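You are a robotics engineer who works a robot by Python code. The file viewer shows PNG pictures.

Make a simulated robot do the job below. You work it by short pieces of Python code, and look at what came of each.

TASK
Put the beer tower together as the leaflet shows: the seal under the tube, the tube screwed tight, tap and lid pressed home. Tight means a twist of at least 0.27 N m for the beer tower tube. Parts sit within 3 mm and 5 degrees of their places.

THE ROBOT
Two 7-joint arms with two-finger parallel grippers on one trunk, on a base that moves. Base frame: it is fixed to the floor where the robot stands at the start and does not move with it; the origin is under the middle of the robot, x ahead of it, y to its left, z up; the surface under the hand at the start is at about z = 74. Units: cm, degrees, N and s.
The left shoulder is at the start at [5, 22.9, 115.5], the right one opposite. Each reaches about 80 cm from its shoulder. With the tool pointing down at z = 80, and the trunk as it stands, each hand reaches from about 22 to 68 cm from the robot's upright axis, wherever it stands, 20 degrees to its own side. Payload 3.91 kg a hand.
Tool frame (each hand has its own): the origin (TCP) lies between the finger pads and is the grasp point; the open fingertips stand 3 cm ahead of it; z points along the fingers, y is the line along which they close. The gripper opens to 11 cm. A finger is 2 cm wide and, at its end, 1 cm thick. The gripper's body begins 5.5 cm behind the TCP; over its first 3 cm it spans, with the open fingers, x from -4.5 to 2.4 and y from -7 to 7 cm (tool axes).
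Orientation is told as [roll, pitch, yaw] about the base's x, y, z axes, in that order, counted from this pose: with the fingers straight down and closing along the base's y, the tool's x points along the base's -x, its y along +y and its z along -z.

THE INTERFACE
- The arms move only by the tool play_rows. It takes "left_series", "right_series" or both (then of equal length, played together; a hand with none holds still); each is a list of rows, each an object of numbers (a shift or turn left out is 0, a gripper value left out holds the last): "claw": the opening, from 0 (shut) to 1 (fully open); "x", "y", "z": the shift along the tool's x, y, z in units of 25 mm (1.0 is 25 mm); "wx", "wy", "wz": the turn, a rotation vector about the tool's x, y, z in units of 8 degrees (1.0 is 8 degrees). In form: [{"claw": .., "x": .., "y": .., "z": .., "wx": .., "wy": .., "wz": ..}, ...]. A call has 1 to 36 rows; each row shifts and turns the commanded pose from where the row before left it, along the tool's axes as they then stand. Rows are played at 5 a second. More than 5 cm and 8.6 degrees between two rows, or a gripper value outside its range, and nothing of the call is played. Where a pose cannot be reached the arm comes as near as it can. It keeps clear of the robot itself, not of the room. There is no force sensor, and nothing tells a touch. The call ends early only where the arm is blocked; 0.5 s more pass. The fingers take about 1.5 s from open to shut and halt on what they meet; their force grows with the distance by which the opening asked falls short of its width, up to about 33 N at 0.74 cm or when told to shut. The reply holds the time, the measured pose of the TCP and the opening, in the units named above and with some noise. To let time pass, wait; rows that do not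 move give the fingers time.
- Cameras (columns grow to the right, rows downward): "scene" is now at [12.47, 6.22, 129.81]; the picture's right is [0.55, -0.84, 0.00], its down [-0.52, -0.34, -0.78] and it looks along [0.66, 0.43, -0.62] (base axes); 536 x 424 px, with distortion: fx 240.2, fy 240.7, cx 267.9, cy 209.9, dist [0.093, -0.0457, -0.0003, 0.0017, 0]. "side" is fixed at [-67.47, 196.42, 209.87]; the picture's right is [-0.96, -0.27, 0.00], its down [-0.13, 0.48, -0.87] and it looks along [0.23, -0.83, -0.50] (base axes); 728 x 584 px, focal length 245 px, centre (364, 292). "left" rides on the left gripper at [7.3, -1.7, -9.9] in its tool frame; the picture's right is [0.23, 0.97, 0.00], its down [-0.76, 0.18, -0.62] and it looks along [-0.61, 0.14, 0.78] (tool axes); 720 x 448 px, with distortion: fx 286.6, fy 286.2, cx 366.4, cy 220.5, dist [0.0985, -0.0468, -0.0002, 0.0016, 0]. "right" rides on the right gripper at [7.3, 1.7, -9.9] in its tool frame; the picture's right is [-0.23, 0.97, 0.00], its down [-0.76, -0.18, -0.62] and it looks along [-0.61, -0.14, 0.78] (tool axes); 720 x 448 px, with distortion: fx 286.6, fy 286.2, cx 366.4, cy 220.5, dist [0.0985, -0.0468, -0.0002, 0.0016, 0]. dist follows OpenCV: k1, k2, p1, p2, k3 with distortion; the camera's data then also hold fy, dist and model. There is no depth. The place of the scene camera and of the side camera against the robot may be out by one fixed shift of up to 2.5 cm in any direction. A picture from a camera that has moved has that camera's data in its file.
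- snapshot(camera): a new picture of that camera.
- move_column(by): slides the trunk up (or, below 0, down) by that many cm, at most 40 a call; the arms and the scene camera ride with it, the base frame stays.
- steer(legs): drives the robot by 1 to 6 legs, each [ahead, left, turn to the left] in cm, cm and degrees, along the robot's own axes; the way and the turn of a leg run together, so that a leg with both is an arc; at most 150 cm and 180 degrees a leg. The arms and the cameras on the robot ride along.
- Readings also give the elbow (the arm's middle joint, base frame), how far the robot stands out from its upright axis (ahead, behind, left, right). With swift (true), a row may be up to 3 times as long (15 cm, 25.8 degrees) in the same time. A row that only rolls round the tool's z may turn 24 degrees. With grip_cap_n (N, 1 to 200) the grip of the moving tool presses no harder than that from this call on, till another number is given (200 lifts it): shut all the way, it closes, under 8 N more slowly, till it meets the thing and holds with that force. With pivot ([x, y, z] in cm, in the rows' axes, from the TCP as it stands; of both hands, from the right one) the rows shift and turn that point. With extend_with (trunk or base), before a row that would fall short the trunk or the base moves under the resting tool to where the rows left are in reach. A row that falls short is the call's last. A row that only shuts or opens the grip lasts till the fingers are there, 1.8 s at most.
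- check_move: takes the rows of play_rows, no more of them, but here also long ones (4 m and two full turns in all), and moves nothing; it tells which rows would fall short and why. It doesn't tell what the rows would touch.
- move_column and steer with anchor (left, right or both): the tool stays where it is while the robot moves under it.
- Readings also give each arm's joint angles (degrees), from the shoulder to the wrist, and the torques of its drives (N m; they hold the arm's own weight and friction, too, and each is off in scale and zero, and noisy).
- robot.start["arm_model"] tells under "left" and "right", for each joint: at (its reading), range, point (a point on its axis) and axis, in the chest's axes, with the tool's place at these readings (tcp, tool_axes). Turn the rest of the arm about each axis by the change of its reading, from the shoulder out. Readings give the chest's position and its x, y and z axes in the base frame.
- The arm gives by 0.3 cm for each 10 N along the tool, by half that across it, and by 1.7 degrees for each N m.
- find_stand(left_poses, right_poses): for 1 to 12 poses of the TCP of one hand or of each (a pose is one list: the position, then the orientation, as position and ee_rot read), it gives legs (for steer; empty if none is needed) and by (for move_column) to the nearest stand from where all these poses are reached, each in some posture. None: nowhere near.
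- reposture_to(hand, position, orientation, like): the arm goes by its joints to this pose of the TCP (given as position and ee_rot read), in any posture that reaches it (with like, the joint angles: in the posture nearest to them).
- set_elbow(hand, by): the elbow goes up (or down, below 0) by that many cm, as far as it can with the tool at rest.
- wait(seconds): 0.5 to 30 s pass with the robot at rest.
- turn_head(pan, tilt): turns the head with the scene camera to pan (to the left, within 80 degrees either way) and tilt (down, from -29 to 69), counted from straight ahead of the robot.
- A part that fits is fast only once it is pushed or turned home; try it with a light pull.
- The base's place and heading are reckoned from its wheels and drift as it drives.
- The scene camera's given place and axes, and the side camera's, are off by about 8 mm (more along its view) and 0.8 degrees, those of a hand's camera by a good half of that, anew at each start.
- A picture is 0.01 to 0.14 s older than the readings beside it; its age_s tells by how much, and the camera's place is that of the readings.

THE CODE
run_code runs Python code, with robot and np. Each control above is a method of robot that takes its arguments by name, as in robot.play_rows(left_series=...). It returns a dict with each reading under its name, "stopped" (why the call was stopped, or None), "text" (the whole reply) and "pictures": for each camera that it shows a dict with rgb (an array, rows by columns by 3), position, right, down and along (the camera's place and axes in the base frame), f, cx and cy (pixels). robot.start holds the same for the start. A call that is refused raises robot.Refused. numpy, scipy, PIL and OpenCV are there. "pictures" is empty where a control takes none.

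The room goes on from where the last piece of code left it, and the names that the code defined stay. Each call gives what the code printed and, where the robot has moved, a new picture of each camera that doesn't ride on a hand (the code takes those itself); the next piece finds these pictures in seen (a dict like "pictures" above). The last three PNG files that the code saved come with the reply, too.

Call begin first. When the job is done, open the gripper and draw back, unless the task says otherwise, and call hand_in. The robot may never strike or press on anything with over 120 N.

Request:
begin()

```text
The code runs in /workdir/runs/start0.
t: 0.0
left_position: [24.57, 38.25, 110.43]
left_ee_rot: [0.0, 0.0, 0.1]
left_grip_width: 11.0
left_joint angles: [43.4, 115.4, -21.7, 131.9, 119.9, -94.9, 29.2]
left_joint torques: [2.43, 5.47, 5.97, -1.75, -0.02, -0.02, -0.02]
left_elbow: [-2.13, 50.98, 125.86]
right_position: [41.52, 1.04, 114.36]
right_ee_rot: [0.0, 0.1, 0.0]
right_grip_width: 11.01
right_joint angles: [104.2, 10.3, -74.8, 86.2, -76.5, 108.2, -100.0]
right_joint torques: [13.67, 0.84, 5.93, -0.88, 0.02, -0.04, -0.05]
right_elbow: [34.77, -26.4, 123.66]
trunk travel left (down, up): [-37.5, 12.8]
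robot x, y, heading: [0.25, 0.06, -0.4]
stands out: [46.1, 29.5, 58.5, 32.8]
chest position: [-0.03, 0.04, 115.5]
chest axes: [[1.0, 0.0, 0.0], [0.0, 1.0, 0.0], [0.0, 0.0, 1.0]]
head pan, tilt: [33.1, 38.3]
at 0 s; pictures: scene, side
```

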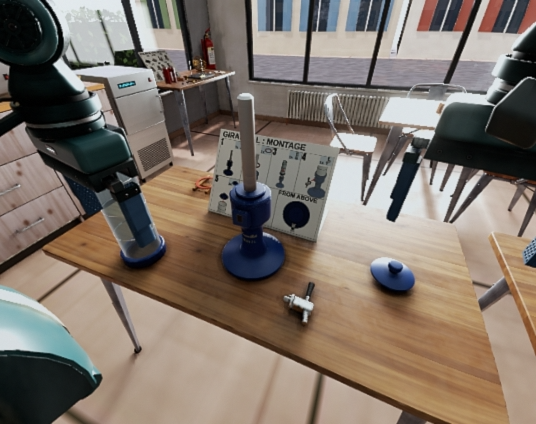

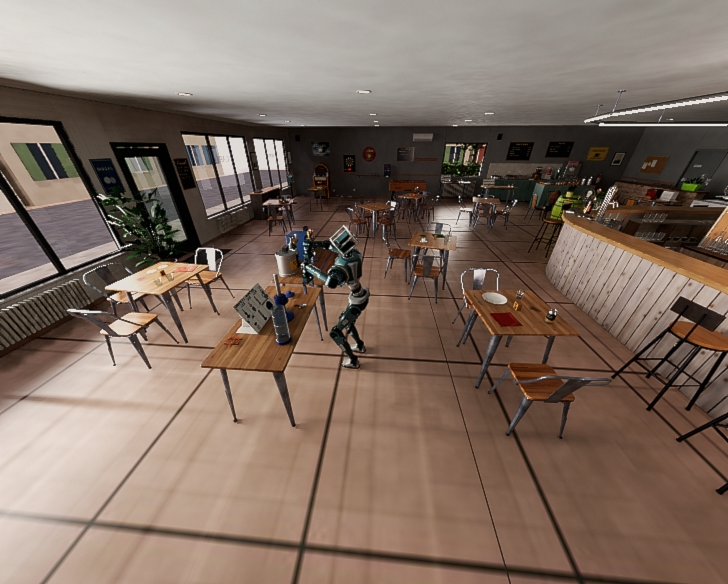

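```python
import cv2, json, time
from PIL import Image
print({k:v for k,v in robot.start.items() if k not in ('pictures','text')})
def save(name, img, scale=1, crop=None):
    if crop is not None:
        x0,y0,x1,y1=crop; img=img[y0:y1,x0:x1]
    im=Image.fromarray(np.ascontiguousarray(img).astype(np.uint8))
    if scale!=1: im=im.resize((int(im.width*scale),int(im.height*scale)),Image.LANCZOS)
    im.save(name)
r=robot.snapshot(camera='left'); print(r['text']); pl=r['pictures']['left']; save('l.png',pl['rgb'],1.5)
r=robot.snapshot(camera='right'); pr=r['pictures']['right']; save('r.png',pr['rgb'],1.5)
r=robot.snapshot(camera='scene'); ps=r['pictures']['scene']; save('s.png',ps['rgb'],4,(100,80,440,340))
print({k:v for k,v in ps.items() if k!='rgb'})
```

```text
{'stopped': None, 't': 0.0, 'left_position': [24.57, 38.25, 110.43], 'left_ee_rot': [0.0, 0.0, 0.1], 'left_grip_width': 11.0, 'left_joint angles': [43.4, 115.4, -21.7, 131.9, 119.9, -94.9, 29.2], 'left_joint torques': [2.43, 5.47, 5.97, -1.75, -0.02, -0.02, -0.02], 'left_elbow': [-2.13, 50.98, 125.86], 'right_position': [41.52, 1.04, 114.36], 'right_ee_rot': [0.0, 0.1, 0.0], 'right_grip_width': 11.01, 'right_joint angles': [104.2, 10.3, -74.8, 86.2, -76.5, 108.2, -100.0], 'right_joint torques': [13.67, 0.84, 5.93, -0.88, 0.02, -0.04, -0.05], 'right_elbow': [34.77, -26.4, 123.66], 'trunk travel left (down, up)': [-37.5, 12.8], 'robot x, y, heading': [0.25, 0.06, -0.4], 'stands out': [46.1, 29.5, 58.5, 32.8], 'chest position': [-0.03, 0.04, 115.5], 'chest axes': [[1.0, 0.0, 0.0], [0.0, 1.0, 0.0], [0.0, 0.0, 1.0]], 'head pan, tilt': [33.1, 38.3], 'arm_model': {'left': {'at': [43.43, 115.36, -21.7, 131.9, 119.85, -94.94, 29.23], 'range': [[-66.0, 170.0], [-23.0, 147.0], [-147.0, 147.0], [2.0, 144.0], [-164.0, 164.0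], [-115.0, 115.0], [-172.0, 172.0]], 'point': [[5.0, 16.46, 0.0], [5.0, 22.9, 0.0], [2.26, 31.3, 2.89], [-2.32, 51.23, 10.44], [6.8, 48.12, 12.26], [24.54, 38.22, 14.04], [24.55, 38.22, 8.54]], 'axis': [[0.0, -1.0, 0.0], [0.7262, 0.0, 0.6875], [0.2945, -0.9036, -0.3111], [0.3087, 0.398, -0.8639], [-0.8698, 0.4856, -0.0871], [-0.4874, -0.8732, -0.0003], [-0.0009, 0.0002, 1.0]], 'slides': [False, False, False, False, False, False, False], 'tcp': [24.56, 38.21, -4.96], 'tool_axes': [[-1.0, -0.001, -0.0009], [-0.001, 1.0, -0.0002], [0.0009, -0.0002, -1.0]]}, 'right': {'at': [104.19, 10.31, -74.81, 86.23, -76.53, 108.17, -100.05], 'range': [[-66.0, 170.0], [-23.0, 147.0], [-147.0, 147.0], [2.0, 144.0], [-164.0, 164.0], [-115.0, 115.0], [-172.0, 172.0]], 'point': [[5.0, -16.46, 0.0], [5.0, -22.9, 0.0], [13.87, -24.56, 2.24], [34.77, -26.55, 8.07], [38.25, -18.05, 11.51], [41.63, 1.04, 17.86], [41.63, 1.04, 12.36]], 'axis': [[0.0, -1.0, 0.0], [0.2452, 0.0, -0.9695], [0.9538, -0.1789, 0.2413], [-0.2821, -0.2578, 0.9241], [0.1656, 0.9357, 0.3116], [-0.9847, 0.1743, 0.0], [0.0, -0.0003, -1.0]], 'slides': [False, False, False, False, False, False, False], 'tcp': [41.63, 1.03, -1.14], 'tool_axes': [[-1.0, -0.0002, 0.0], [-0.0002, 1.0, -0.0003], [0.0, -0.0003, -1.0]]}}}
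taken
{'position': array([ 12.47,   6.22, 129.81]), 'right': array([ 0.5463, -0.8376,  0.    ]), 'down': array([-0.5196, -0.3389, -0.7843]), 'along': array([ 0.6569,  0.4285, -0.6204]), 'f': 240.2, 'cx': 267.9, 'cy': 209.9, 'fy': 240.7, 'dist': array([ 0.093 , -0.0457, -0.0003,  0.0017,  0.    ]), 'model': 'radial', 'age_s': 0.023}
at 0 s; pictures: l.png, r.png, s.png
```

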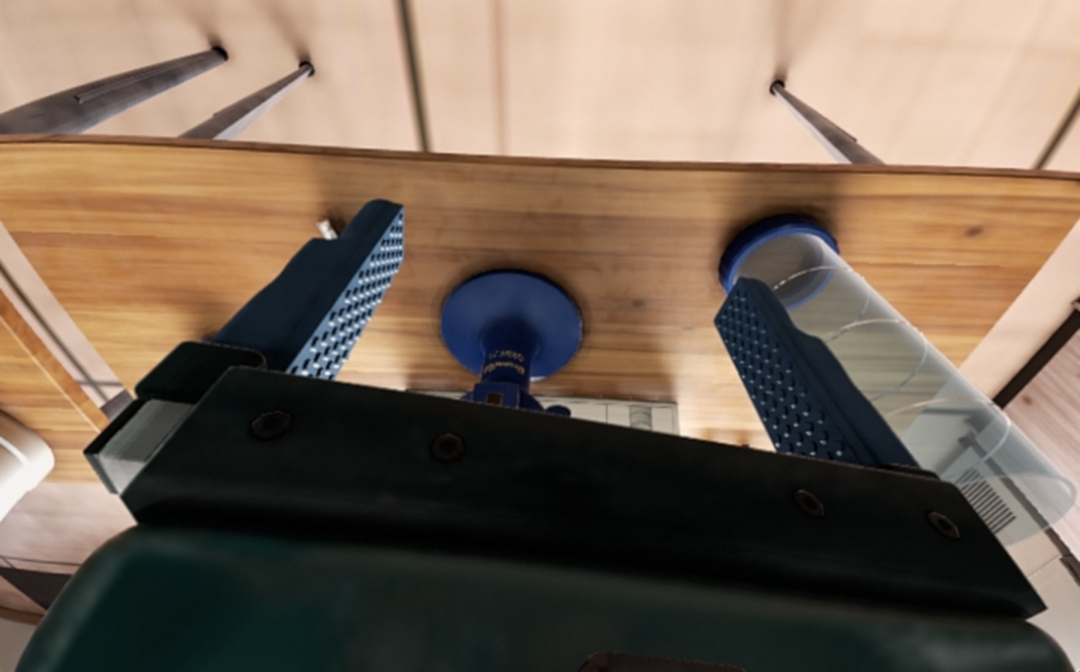

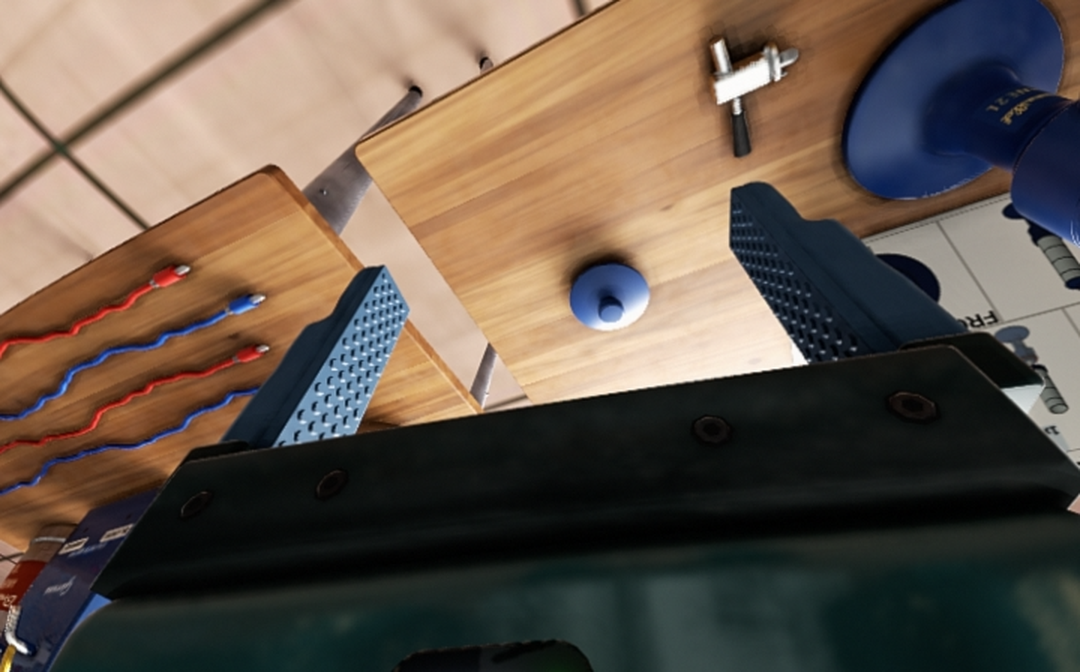

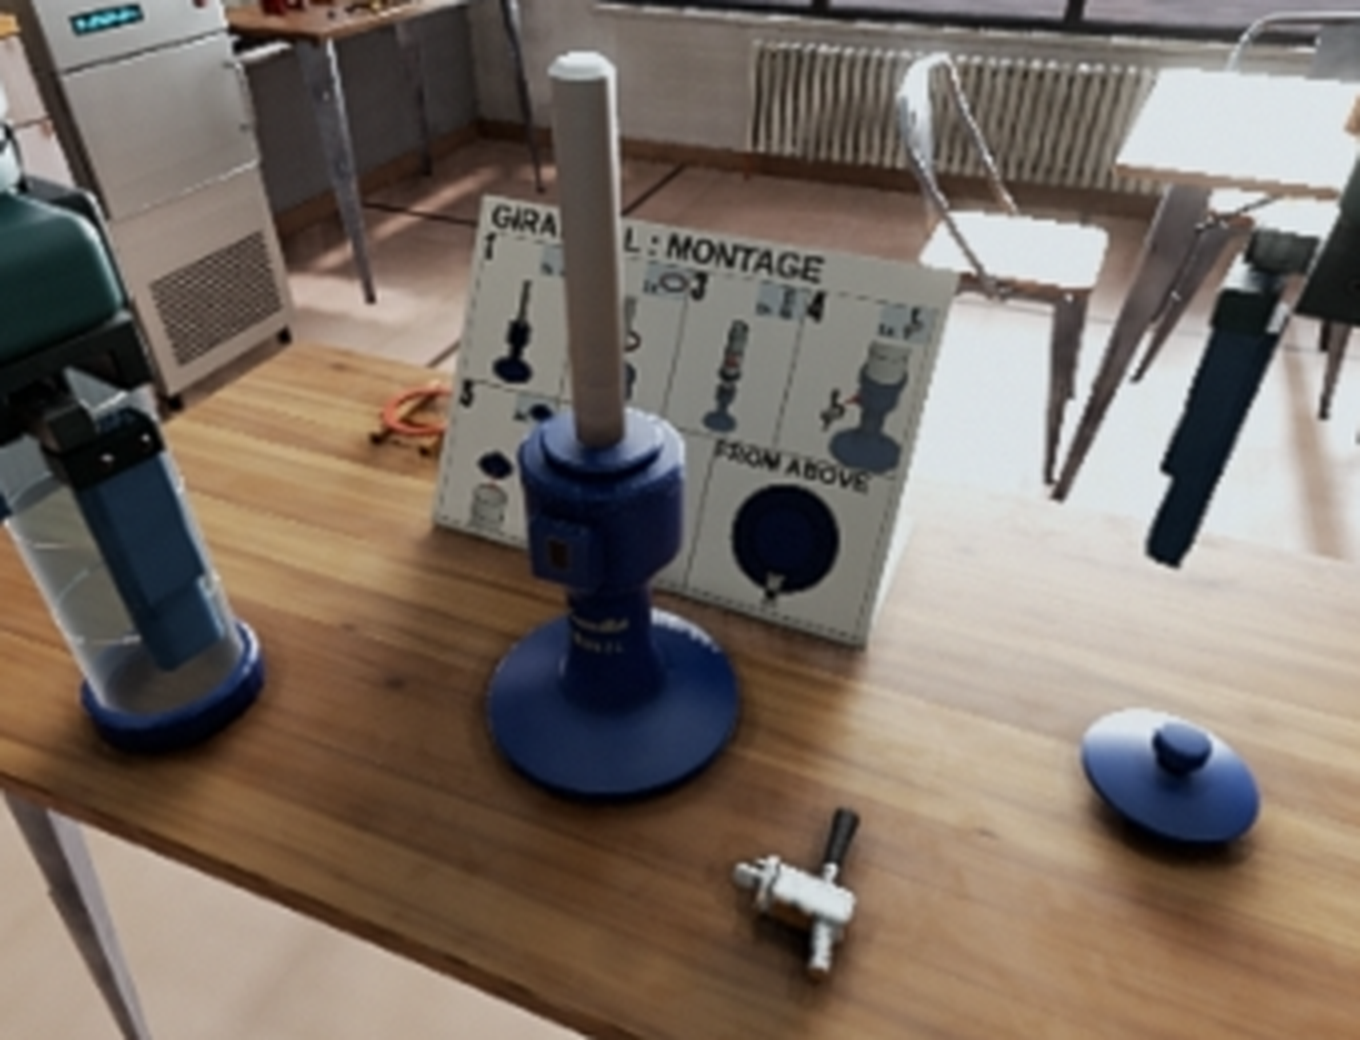

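```python
from scipy.spatial.transform import Rotation as Rot
np.set_printoptions(precision=2,suppress=True,linewidth=160)
def K_of(p): return np.array([[p['f'],0,p['cx']],[0,p.get('fy',p['f']),p['cy']],[0,0,1.]])
def D_of(p): return np.array(p.get('dist',np.zeros(5)),float)
def Rc(p): return np.stack([p['right'],p['down'],p['along']],1)
def ray(p,uv):
    n=cv2.undistortPointsIter(np.array([[uv]],float),K_of(p),D_of(p),None,None,(cv2.TERM_CRITERIA_COUNT|cv2.TERM_CRITERIA_EPS,100,1e-9))[0,0]
    d=Rc(p)@np.array([n[0],n[1],1.]); return np.array(p['position'],float), d/np.linalg.norm(d)
def onz(p,uv,z):
    o,d=ray(p,uv); return o+d*(z-o[2])/d[2]
def onplane(p,uv,p0,n):
    o,d=ray(p,uv); return o+d*((np.array(p0)-o)@n)/(d@n)
def proj(p,X):
    X=np.atleast_2d(np.array(X,float)); Xc=(X-p['position'])@Rc(p)
    uv,_=cv2.projectPoints(Xc,np.zeros(3),np.zeros(3),K_of(p),D_of(p)); return uv[:,0]
def tri(obs):
    A=np.zeros((3,3));b=np.zeros(3);rs=[]
    for p,uv in obs:
        o,d=ray(p,uv);M=np.eye(3)-np.outer(d,d);A+=M;b+=M@o;rs.append((o,M))
    X=np.linalg.solve(A,b); return X,[float(np.linalg.norm(M@(X-o))) for o,M in rs]
R0=np.diag([-1.,1,-1])
def rpy2R(rpy): return Rot.from_euler('xyz',rpy,degrees=True).as_matrix()@R0
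def R2rpy(R): return Rot.from_matrix(R@R0.T).as_euler('xyz',degrees=True)
for n,uv in dict(base=(253,256),tube=(143,251),tap=(299,304),lid=(392,276),orange=(203,183),lf_bl=(208,211),lf_br=(316,241),corner_fl=(42,249),edge=(250,337),far_l=(173,166)).items():
    print(n,onz(ps,uv,74))
print('base',tri([(ps,(253,255)),(pl,(341,218)),(pr,(636,62))]))
print('lid knob',tri([(ps,(395.5,265)),(pr,(407,206))]))
print('tap handle',tri([(ps,(311.5,283)),(pr,(495,103))]))
sd=robot.start['pictures']['side']
save('side.png',sd['rgb'],6,(190,220,380,380))
save('s2.png',ps['rgb'],8,(170,120,340,250))
```

```text
base [50.44 36.34 74.  ]
tube [34.12 65.53 74.  ]
tap [44.3  17.78 74.  ]
lid [65.74  0.63 74.  ]
orange [71.89 78.53 74.  ]
lf_bl [58.88 63.01 74.  ]
lf_br [66.55 23.11 74.  ]
corner_fl [18.66 91.29 74.  ]
edge [31.41 23.34 74.  ]
far_l [ 75.02 101.2   74.  ]
base (array([52.93, 39.07, 73.28]), [2.0706576326745663, 1.31868162061322, 0.9798207416832224])
lid knob (array([69.83,  1.83, 75.09]), [1.2560138507085759, 1.256013850708584])
tap handle (array([54.07, 19.44, 71.58]), [1.3165181092606308, 1.3165181092606277])
at 0 s; pictures: side.png, s2.png
```

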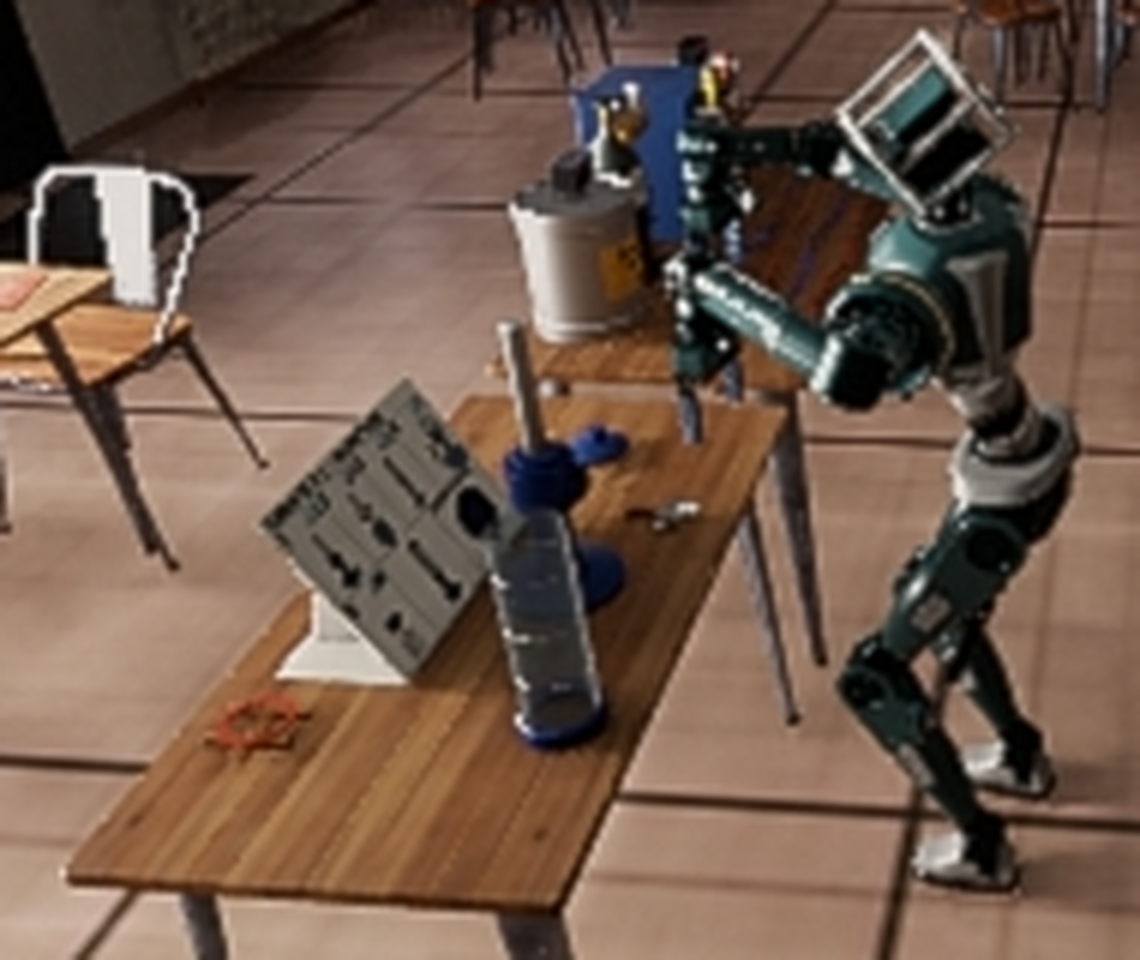

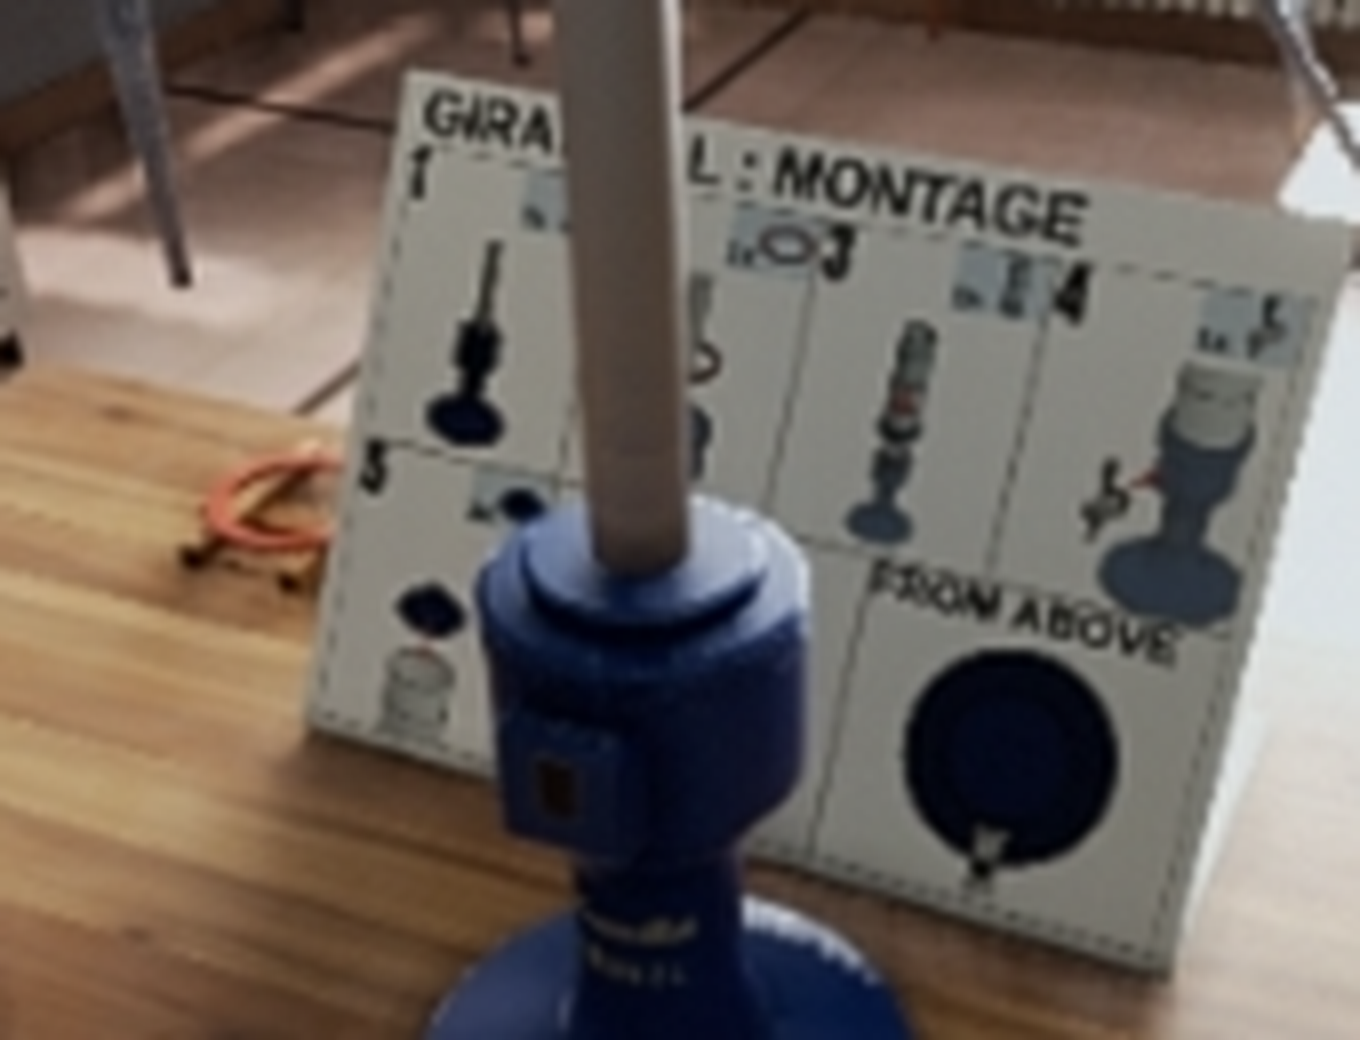

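```python
print('rod top',tri([(ps,(245.5,96)),(sd,(275,274.3))]))
print('tube top',tri([(pl,(690,330)),(sd,(278,306.5))]))
print('tube bot',tri([(pl,(520,175)),(ps,(143,251)),(sd,(283.3,340))]))
print('seal',tri([(ps,(206,182.5)),(sd,(233,340))]))
ST=dict(robot.start)
def upd(r):
    for k,v in r.items():
        if k not in('pictures','text'): ST[k]=v
    return r
def pose(h): return np.array(ST[h+'_position'],float), rpy2R(ST[h+'_ee_rot'])
def show(h=None):
    for k in ([h] if h else ['left','right']):
        print(k,ST[k+'_position'],ST[k+'_ee_rot'],'w',ST[k+'_grip_width'],'q',ST[k+'_joint angles'],'el',ST[k+'_elbow'])
    print('t',ST['t'],'base',ST['robot x, y, heading'],'chest',ST['chest position'],'stopped',ST['stopped'])
def snap(c):
    r=robot.snapshot(camera=c); return r['pictures'][c]
r=upd(robot.turn_head(pan=55,tilt=35)); print(r['text'])
p=snap('scene'); ps2=p; save('s.png',p['rgb'],2.5)
```

```text
rod top (array([ 53.76,  37.9 , 118.53]), [1.1663809730475345, 1.1663809730475418])
tube top (array([ 33.9 ,  66.83, 108.01]), [1.560820257784506, 1.5608202577845145])
tube bot (array([35.57, 66.74, 75.45]), [1.3118653309214747, 2.367655836229835, 1.351699115718972])
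seal (array([74.42, 78.02, 75.18]), [1.9003357969208137, 1.9003357969208494])
t: 1.2
left_position: [24.57, 38.25, 110.43]
left_ee_rot: [0.0, 0.0, 0.1]
left_grip_width: 11.0
left_joint angles: [43.4, 115.4, -21.7, 131.9, 119.9, -94.9, 29.2]
left_joint torques: [2.46, 5.37, 5.96, -1.97, -0.01, -0.02, -0.01]
left_elbow: [-2.13, 50.98, 125.86]
right_position: [41.52, 1.04, 114.36]
right_ee_rot: [0.0, 0.1, 0.0]
right_grip_width: 11.01
right_joint angles: [104.2, 10.3, -74.8, 86.2, -76.5, 108.2, -100.0]
right_joint torques: [13.29, 0.7, 5.63, -0.65, -0.05, -0.09, 0.05]
right_elbow: [34.77, -26.4, 123.66]
trunk travel left (down, up): [-37.5, 12.8]
robot x, y, heading: [0.25, 0.06, -0.4]
stands out: [46.1, 29.5, 58.5, 32.8]
chest position: [-0.03, 0.04, 115.5]
chest axes: [[1.0, 0.0, 0.0], [0.0, 1.0, 0.0], [0.0, 0.0, 1.0]]
head pan, tilt: [55.0, 35.0]
at 1 s; pictures: scene, side, s.png
```

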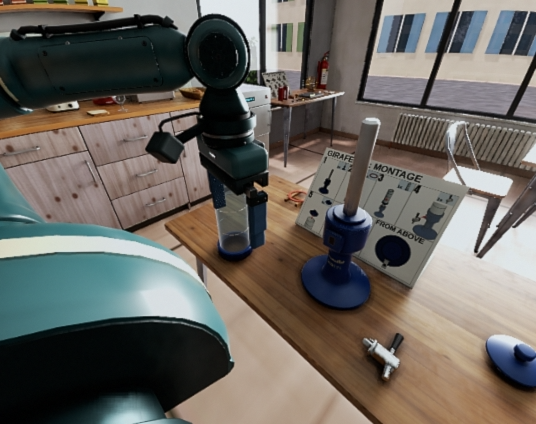

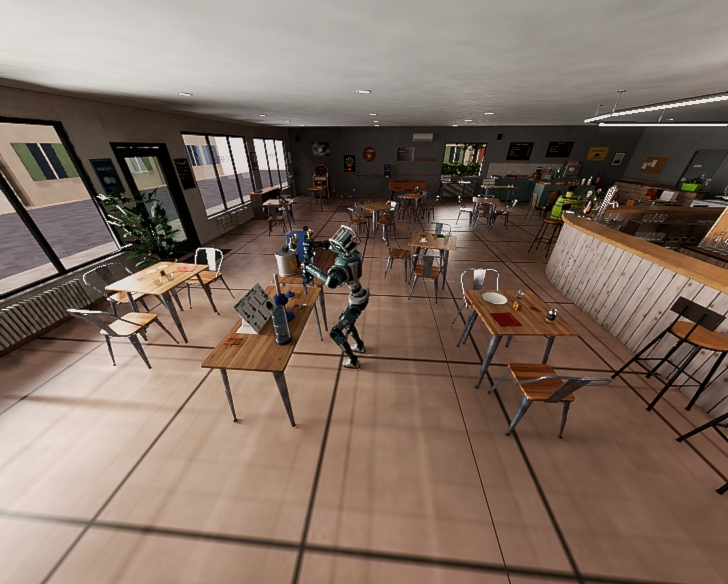

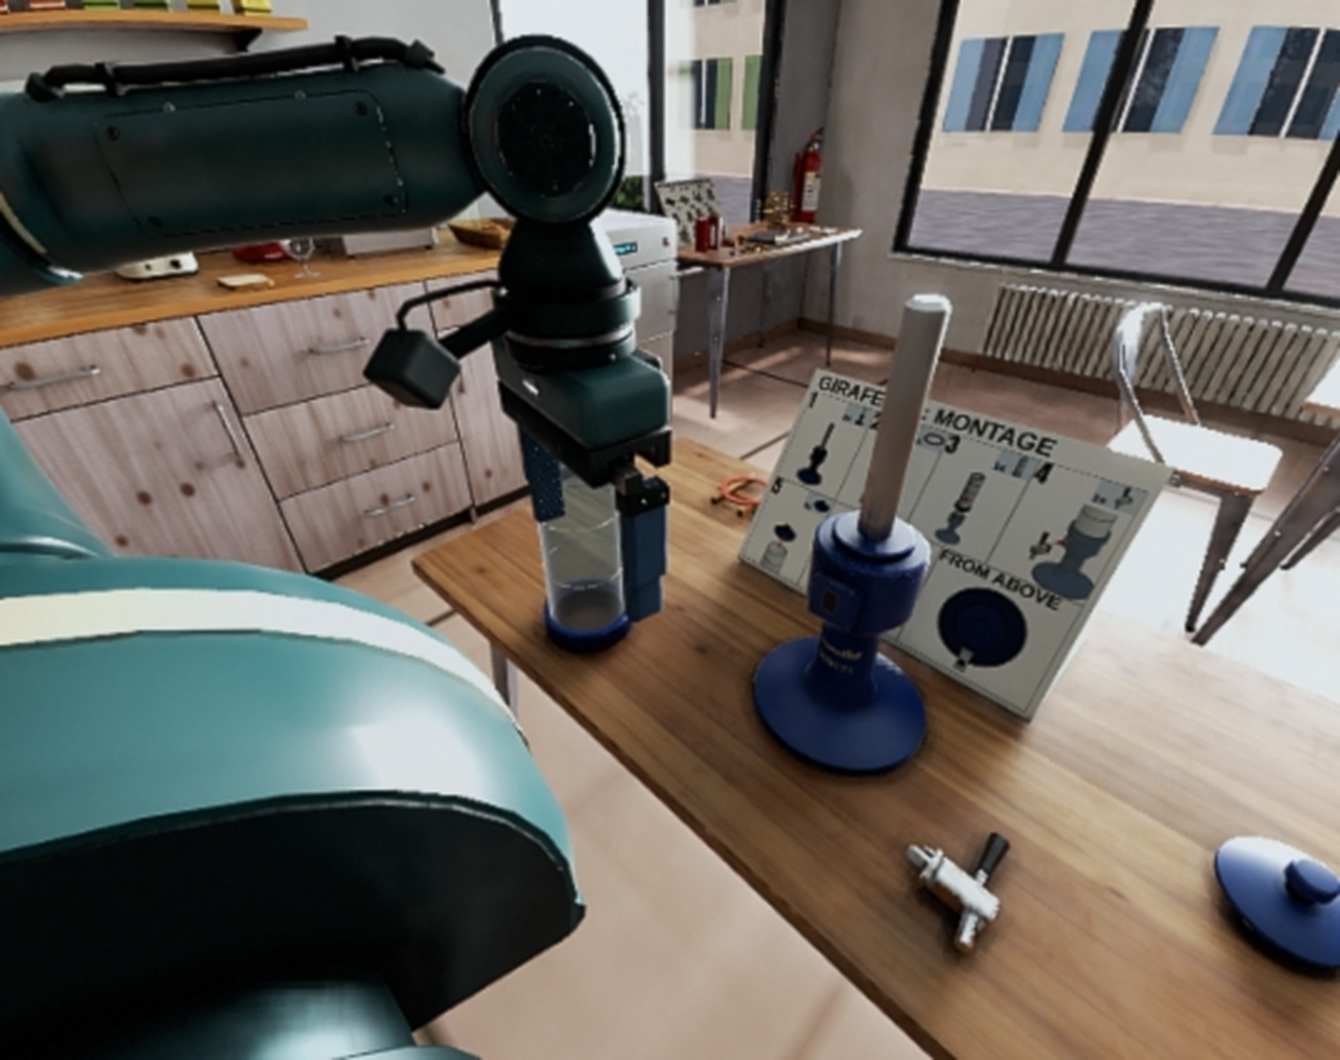

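```python
def mkrows(p0,Ra,p1,Rb,n,claw=None):
    rv=Rot.from_matrix(Ra.T@Rb).as_rotvec()
    rows=[];R=Ra.copy()
    for i in range(n):
        d=R.T@((p1-p0)/n)/2.5; w=np.degrees(rv/n)/8
        row=dict(x=float(d[0]),y=float(d[1]),z=float(d[2]),wx=float(w[0]),wy=float(w[1]),wz=float(w[2]))
        if claw is not None: row['claw']=float(claw)
        rows.append(row); R=R@Rot.from_rotvec(rv/n).as_matrix()
    return rows
def plan(h,pos=None,R=None,step=2.5,rstep=6,claw=None,start=None):
    p0,Ra=start if start is not None else pose(h)
    p1=p0 if pos is None else np.array(pos,float)
    Rb=Ra if R is None else (rpy2R(R) if np.ndim(R)==1 else R)
    ang=np.degrees(Rot.from_matrix(Ra.T@Rb).magnitude())
    n=max(1,int(np.ceil(np.linalg.norm(p1-p0)/step)),int(np.ceil(ang/rstep)))
    return mkrows(p0,Ra,p1,Rb,n,claw),p1,Rb
def play(h,rows,**kw):
    for i in range(0,len(rows),36):
        r=upd(robot.play_rows(**{h+'_series':rows[i:i+36]},**kw))
        if r['stopped']: print('STOPPED',r['stopped']); break
    return r
def err(h,p1,Rb):
    p,R=pose(h); return p1-p, np.degrees(Rot.from_matrix(Rb@R.T).as_rotvec())
def goto(h,pos=None,R=None,step=2.5,rstep=6,claw=None,quiet=False,**kw):
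    rows,p1,Rb=plan(h,pos,R,step,rstep,claw)
    r=play(h,rows,**kw)
    e,a=err(h,p1,Rb)
    if not quiet: print(h,'at',ST[h+'_position'],ST[h+'_ee_rot'],'err',e,a,'w',ST[h+'_grip_width'],'q',ST[h+'_joint angles'])
    return r
def chk(h,pos=None,R=None,start=None):
    rows,p1,Rb=plan(h,pos,R,4,8)
    if len(rows)>36:
        p0,Ra=pose(h); rows=mkrows(p0,Ra,p1,Rb,36)
    r=robot.check_move(**{h+'_series':rows}); print(r['text']); return r
def grip(h,claw,**kw):
    r=upd(robot.play_rows(**{h+'_series':[dict(claw=float(claw))]},**kw)); print(h,'grip',ST[h+'_grip_width']); return r
def Rzx(z,x):
    z=np.array(z,float);z/=np.linalg.norm(z);x=np.array(x,float);x=x-z*(x@z);x/=np.linalg.norm(x);return np.stack([x,np.cross(z,x),z],1)
chk('right',[50,14,95],[0,0,0])
r=goto('right',[50,14,95],[0,0,0])
pr2=snap('right'); save('r.png',pr2['rgb'],1.5)
```

```text
every row is in reach
right at [50.17, 13.88, 95.08] [-0.1, 0.2, 0.0] err [-0.17  0.12 -0.08] [ 0.1 -0.2 -0. ] w 11.01 q [90.1, -18.7, -94.6, 41.9, -86.5, 87.1, -119.5]
at 4 s; pictures: scene, side, r.png
```

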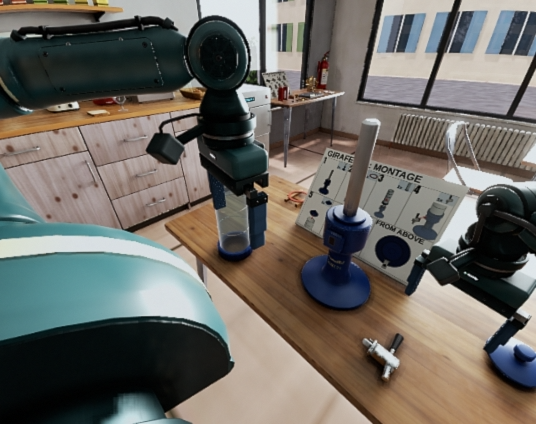

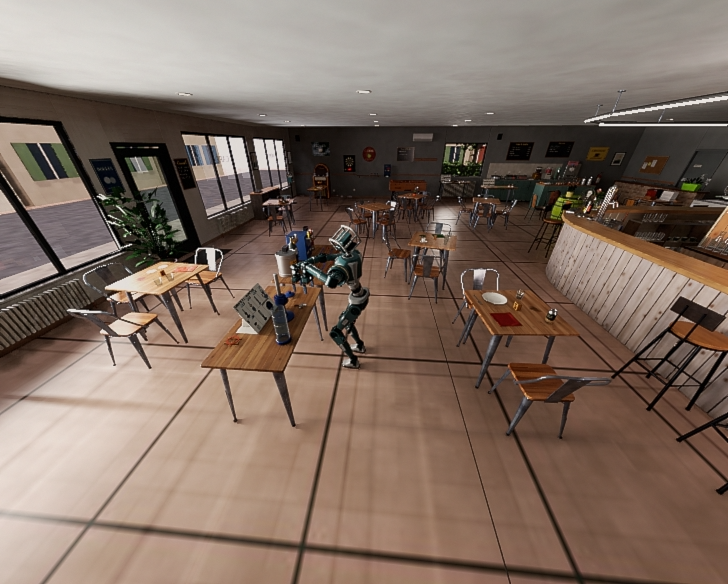

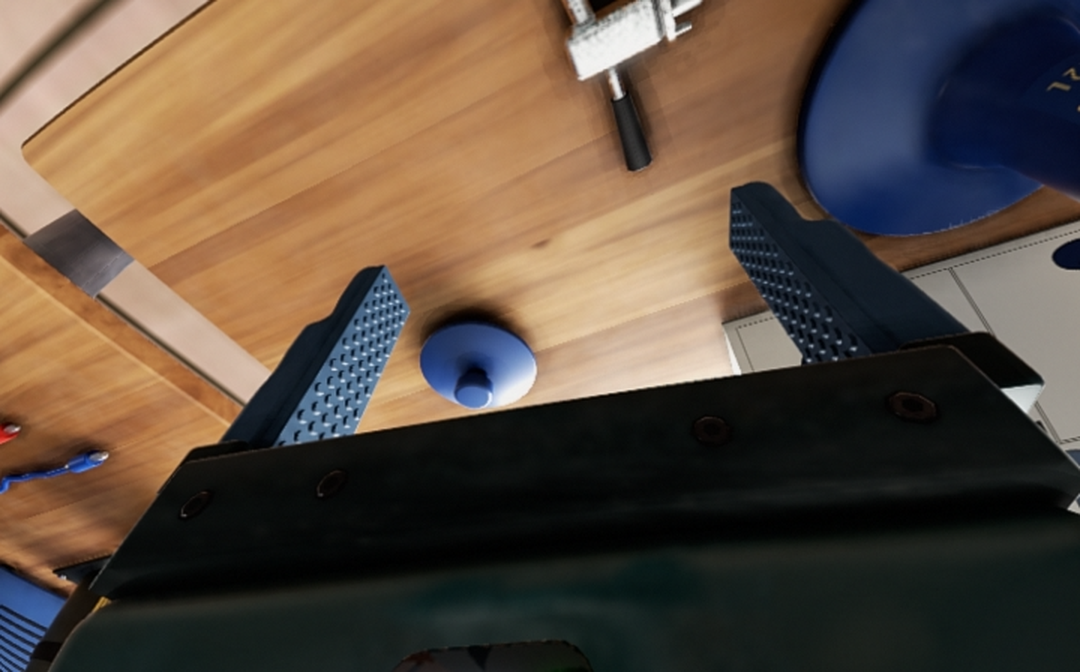

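```python
goto('right',[40,15,88],[0,0,0])
pr3=snap('right'); save('r.png',pr3['rgb'],2)
goto('right',[40,19,86],[25,-10,0])
pr4=snap('right'); save('r2.png',pr4['rgb'],2)
```

```text
right at [40.09, 15.08, 87.93] [0.0, -0.3, 0.0] err [-0.09 -0.08  0.07] [0.  0.3 0. ] w 11.01 q [83.9, -13.0, -99.5, 69.6, -93.1, 80.3, -96.6]
right at [39.91, 19.07, 86.06] [25.2, -9.9, -0.2] err [ 0.09 -0.07 -0.06] [-0.2  -0.1   0.17] w 11.01 q [78.0, -4.6, -100.5, 83.4, -112.1, 54.2, -87.5]
at 6 s; pictures: scene, side, r.png, r2.png
```

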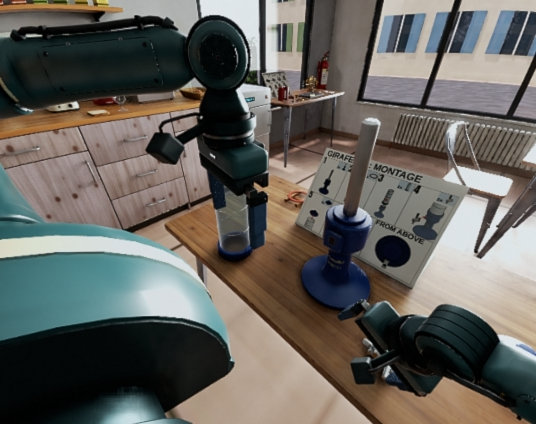

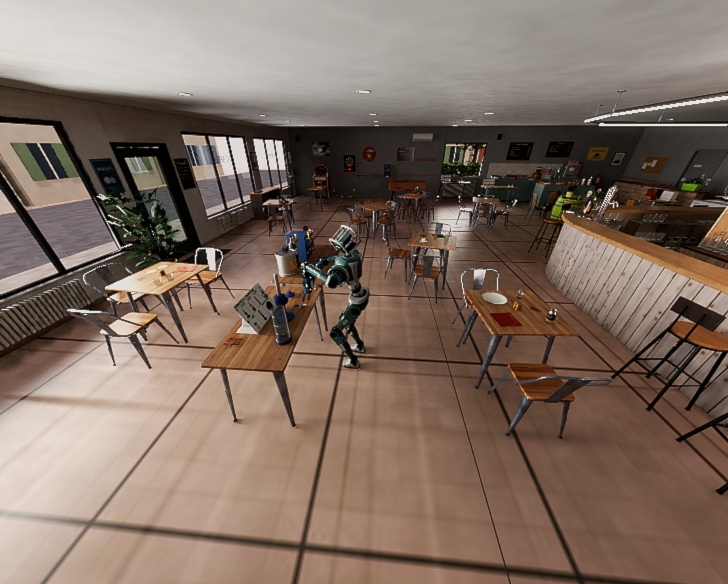

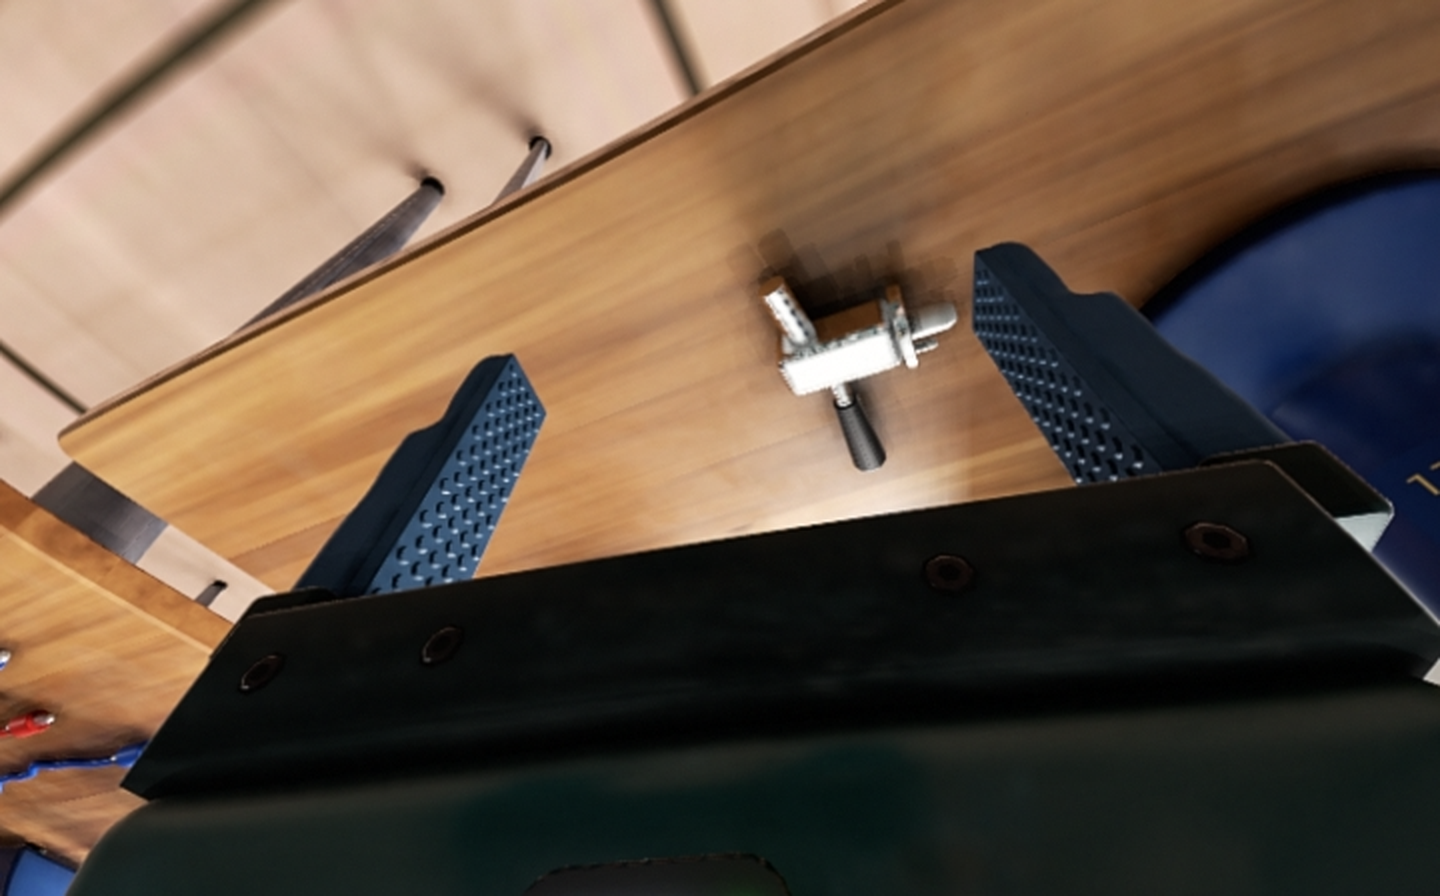

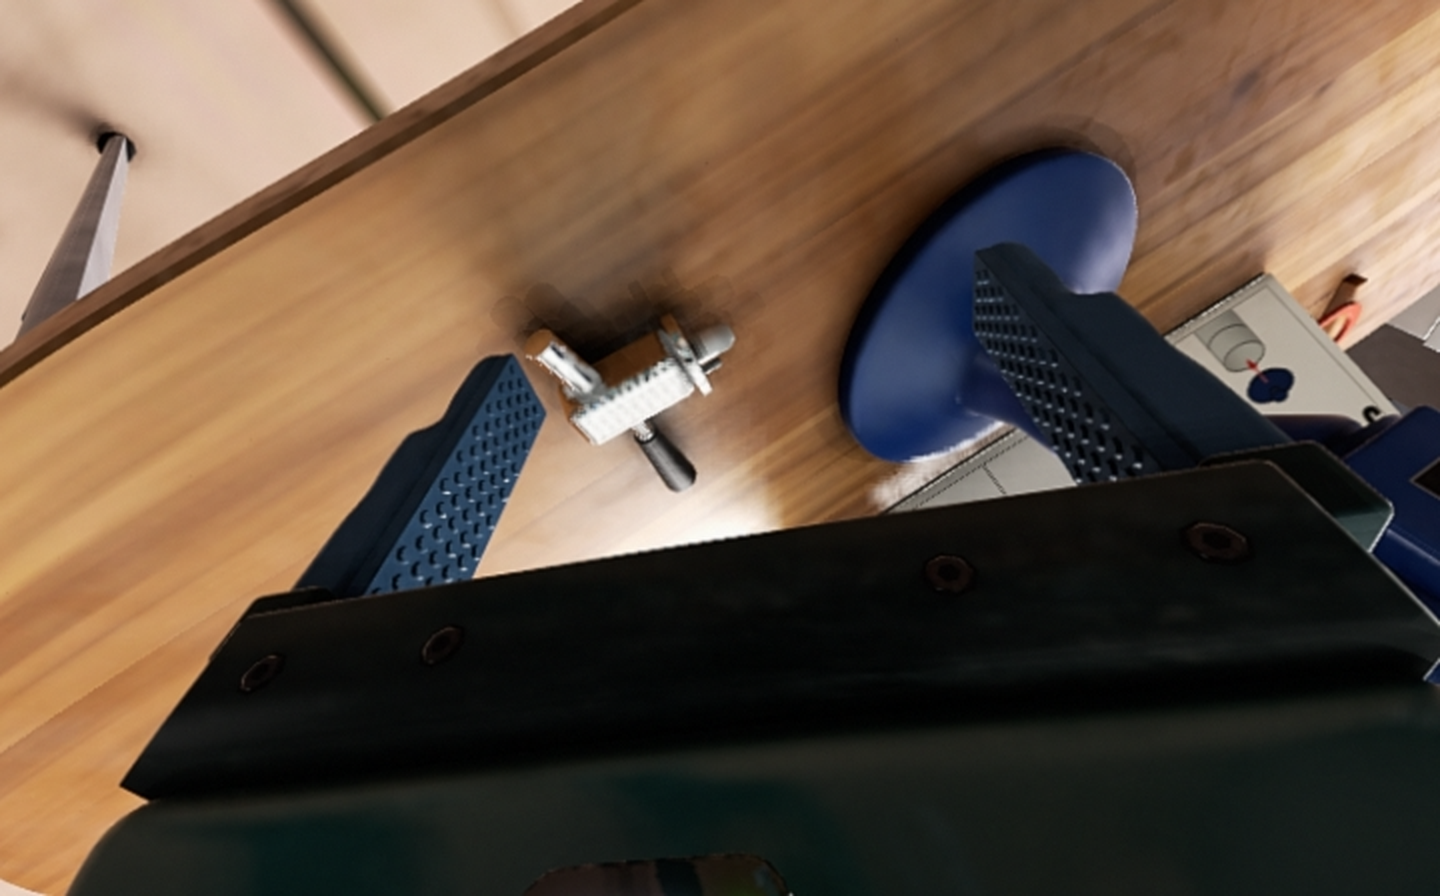

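```python
save('a.png',pr3['rgb'],9,(365,125,495,245))
save('b.png',pr4['rgb'],9,(250,140,380,260))
save('c.png',pr2['rgb'],9,(360,0,490,120))
print('handle end',tri([(pr3,(434.5,230)),(pr4,(341,241)),(pr2,(426,110)),(pr,(495,102))]))
print('spout end',tri([(pr3,(385.5,143)),(pr4,(268,171)),(pr,(478,27))]))
print('peg end',tri([(pr3,(477,158)),(pr4,(365,168)),(pr,(532,35.5))]))
print('lid knob',tri([(pr2,(316,262)),(pr,(407,206))]))
```

```text
handle end (array([53.19, 19.32, 75.31]), [0.1037257231464323, 0.01915225919112314, 0.1143281278109528, 0.12025621537819595])
spout end (array([42.12, 16.18, 76.36]), [0.0627633607969476, 0.14860742573747027, 0.1326270801079862])
peg end (array([44.84, 22.99, 76.82]), [0.0982078968449046, 0.14647637575052458, 0.19429360177718366])
lid knob (array([67.86,  3.03, 78.91]), [0.18644948196034794, 0.1864494819603513])
at 6 s; pictures: a.png, b.png, c.png
```

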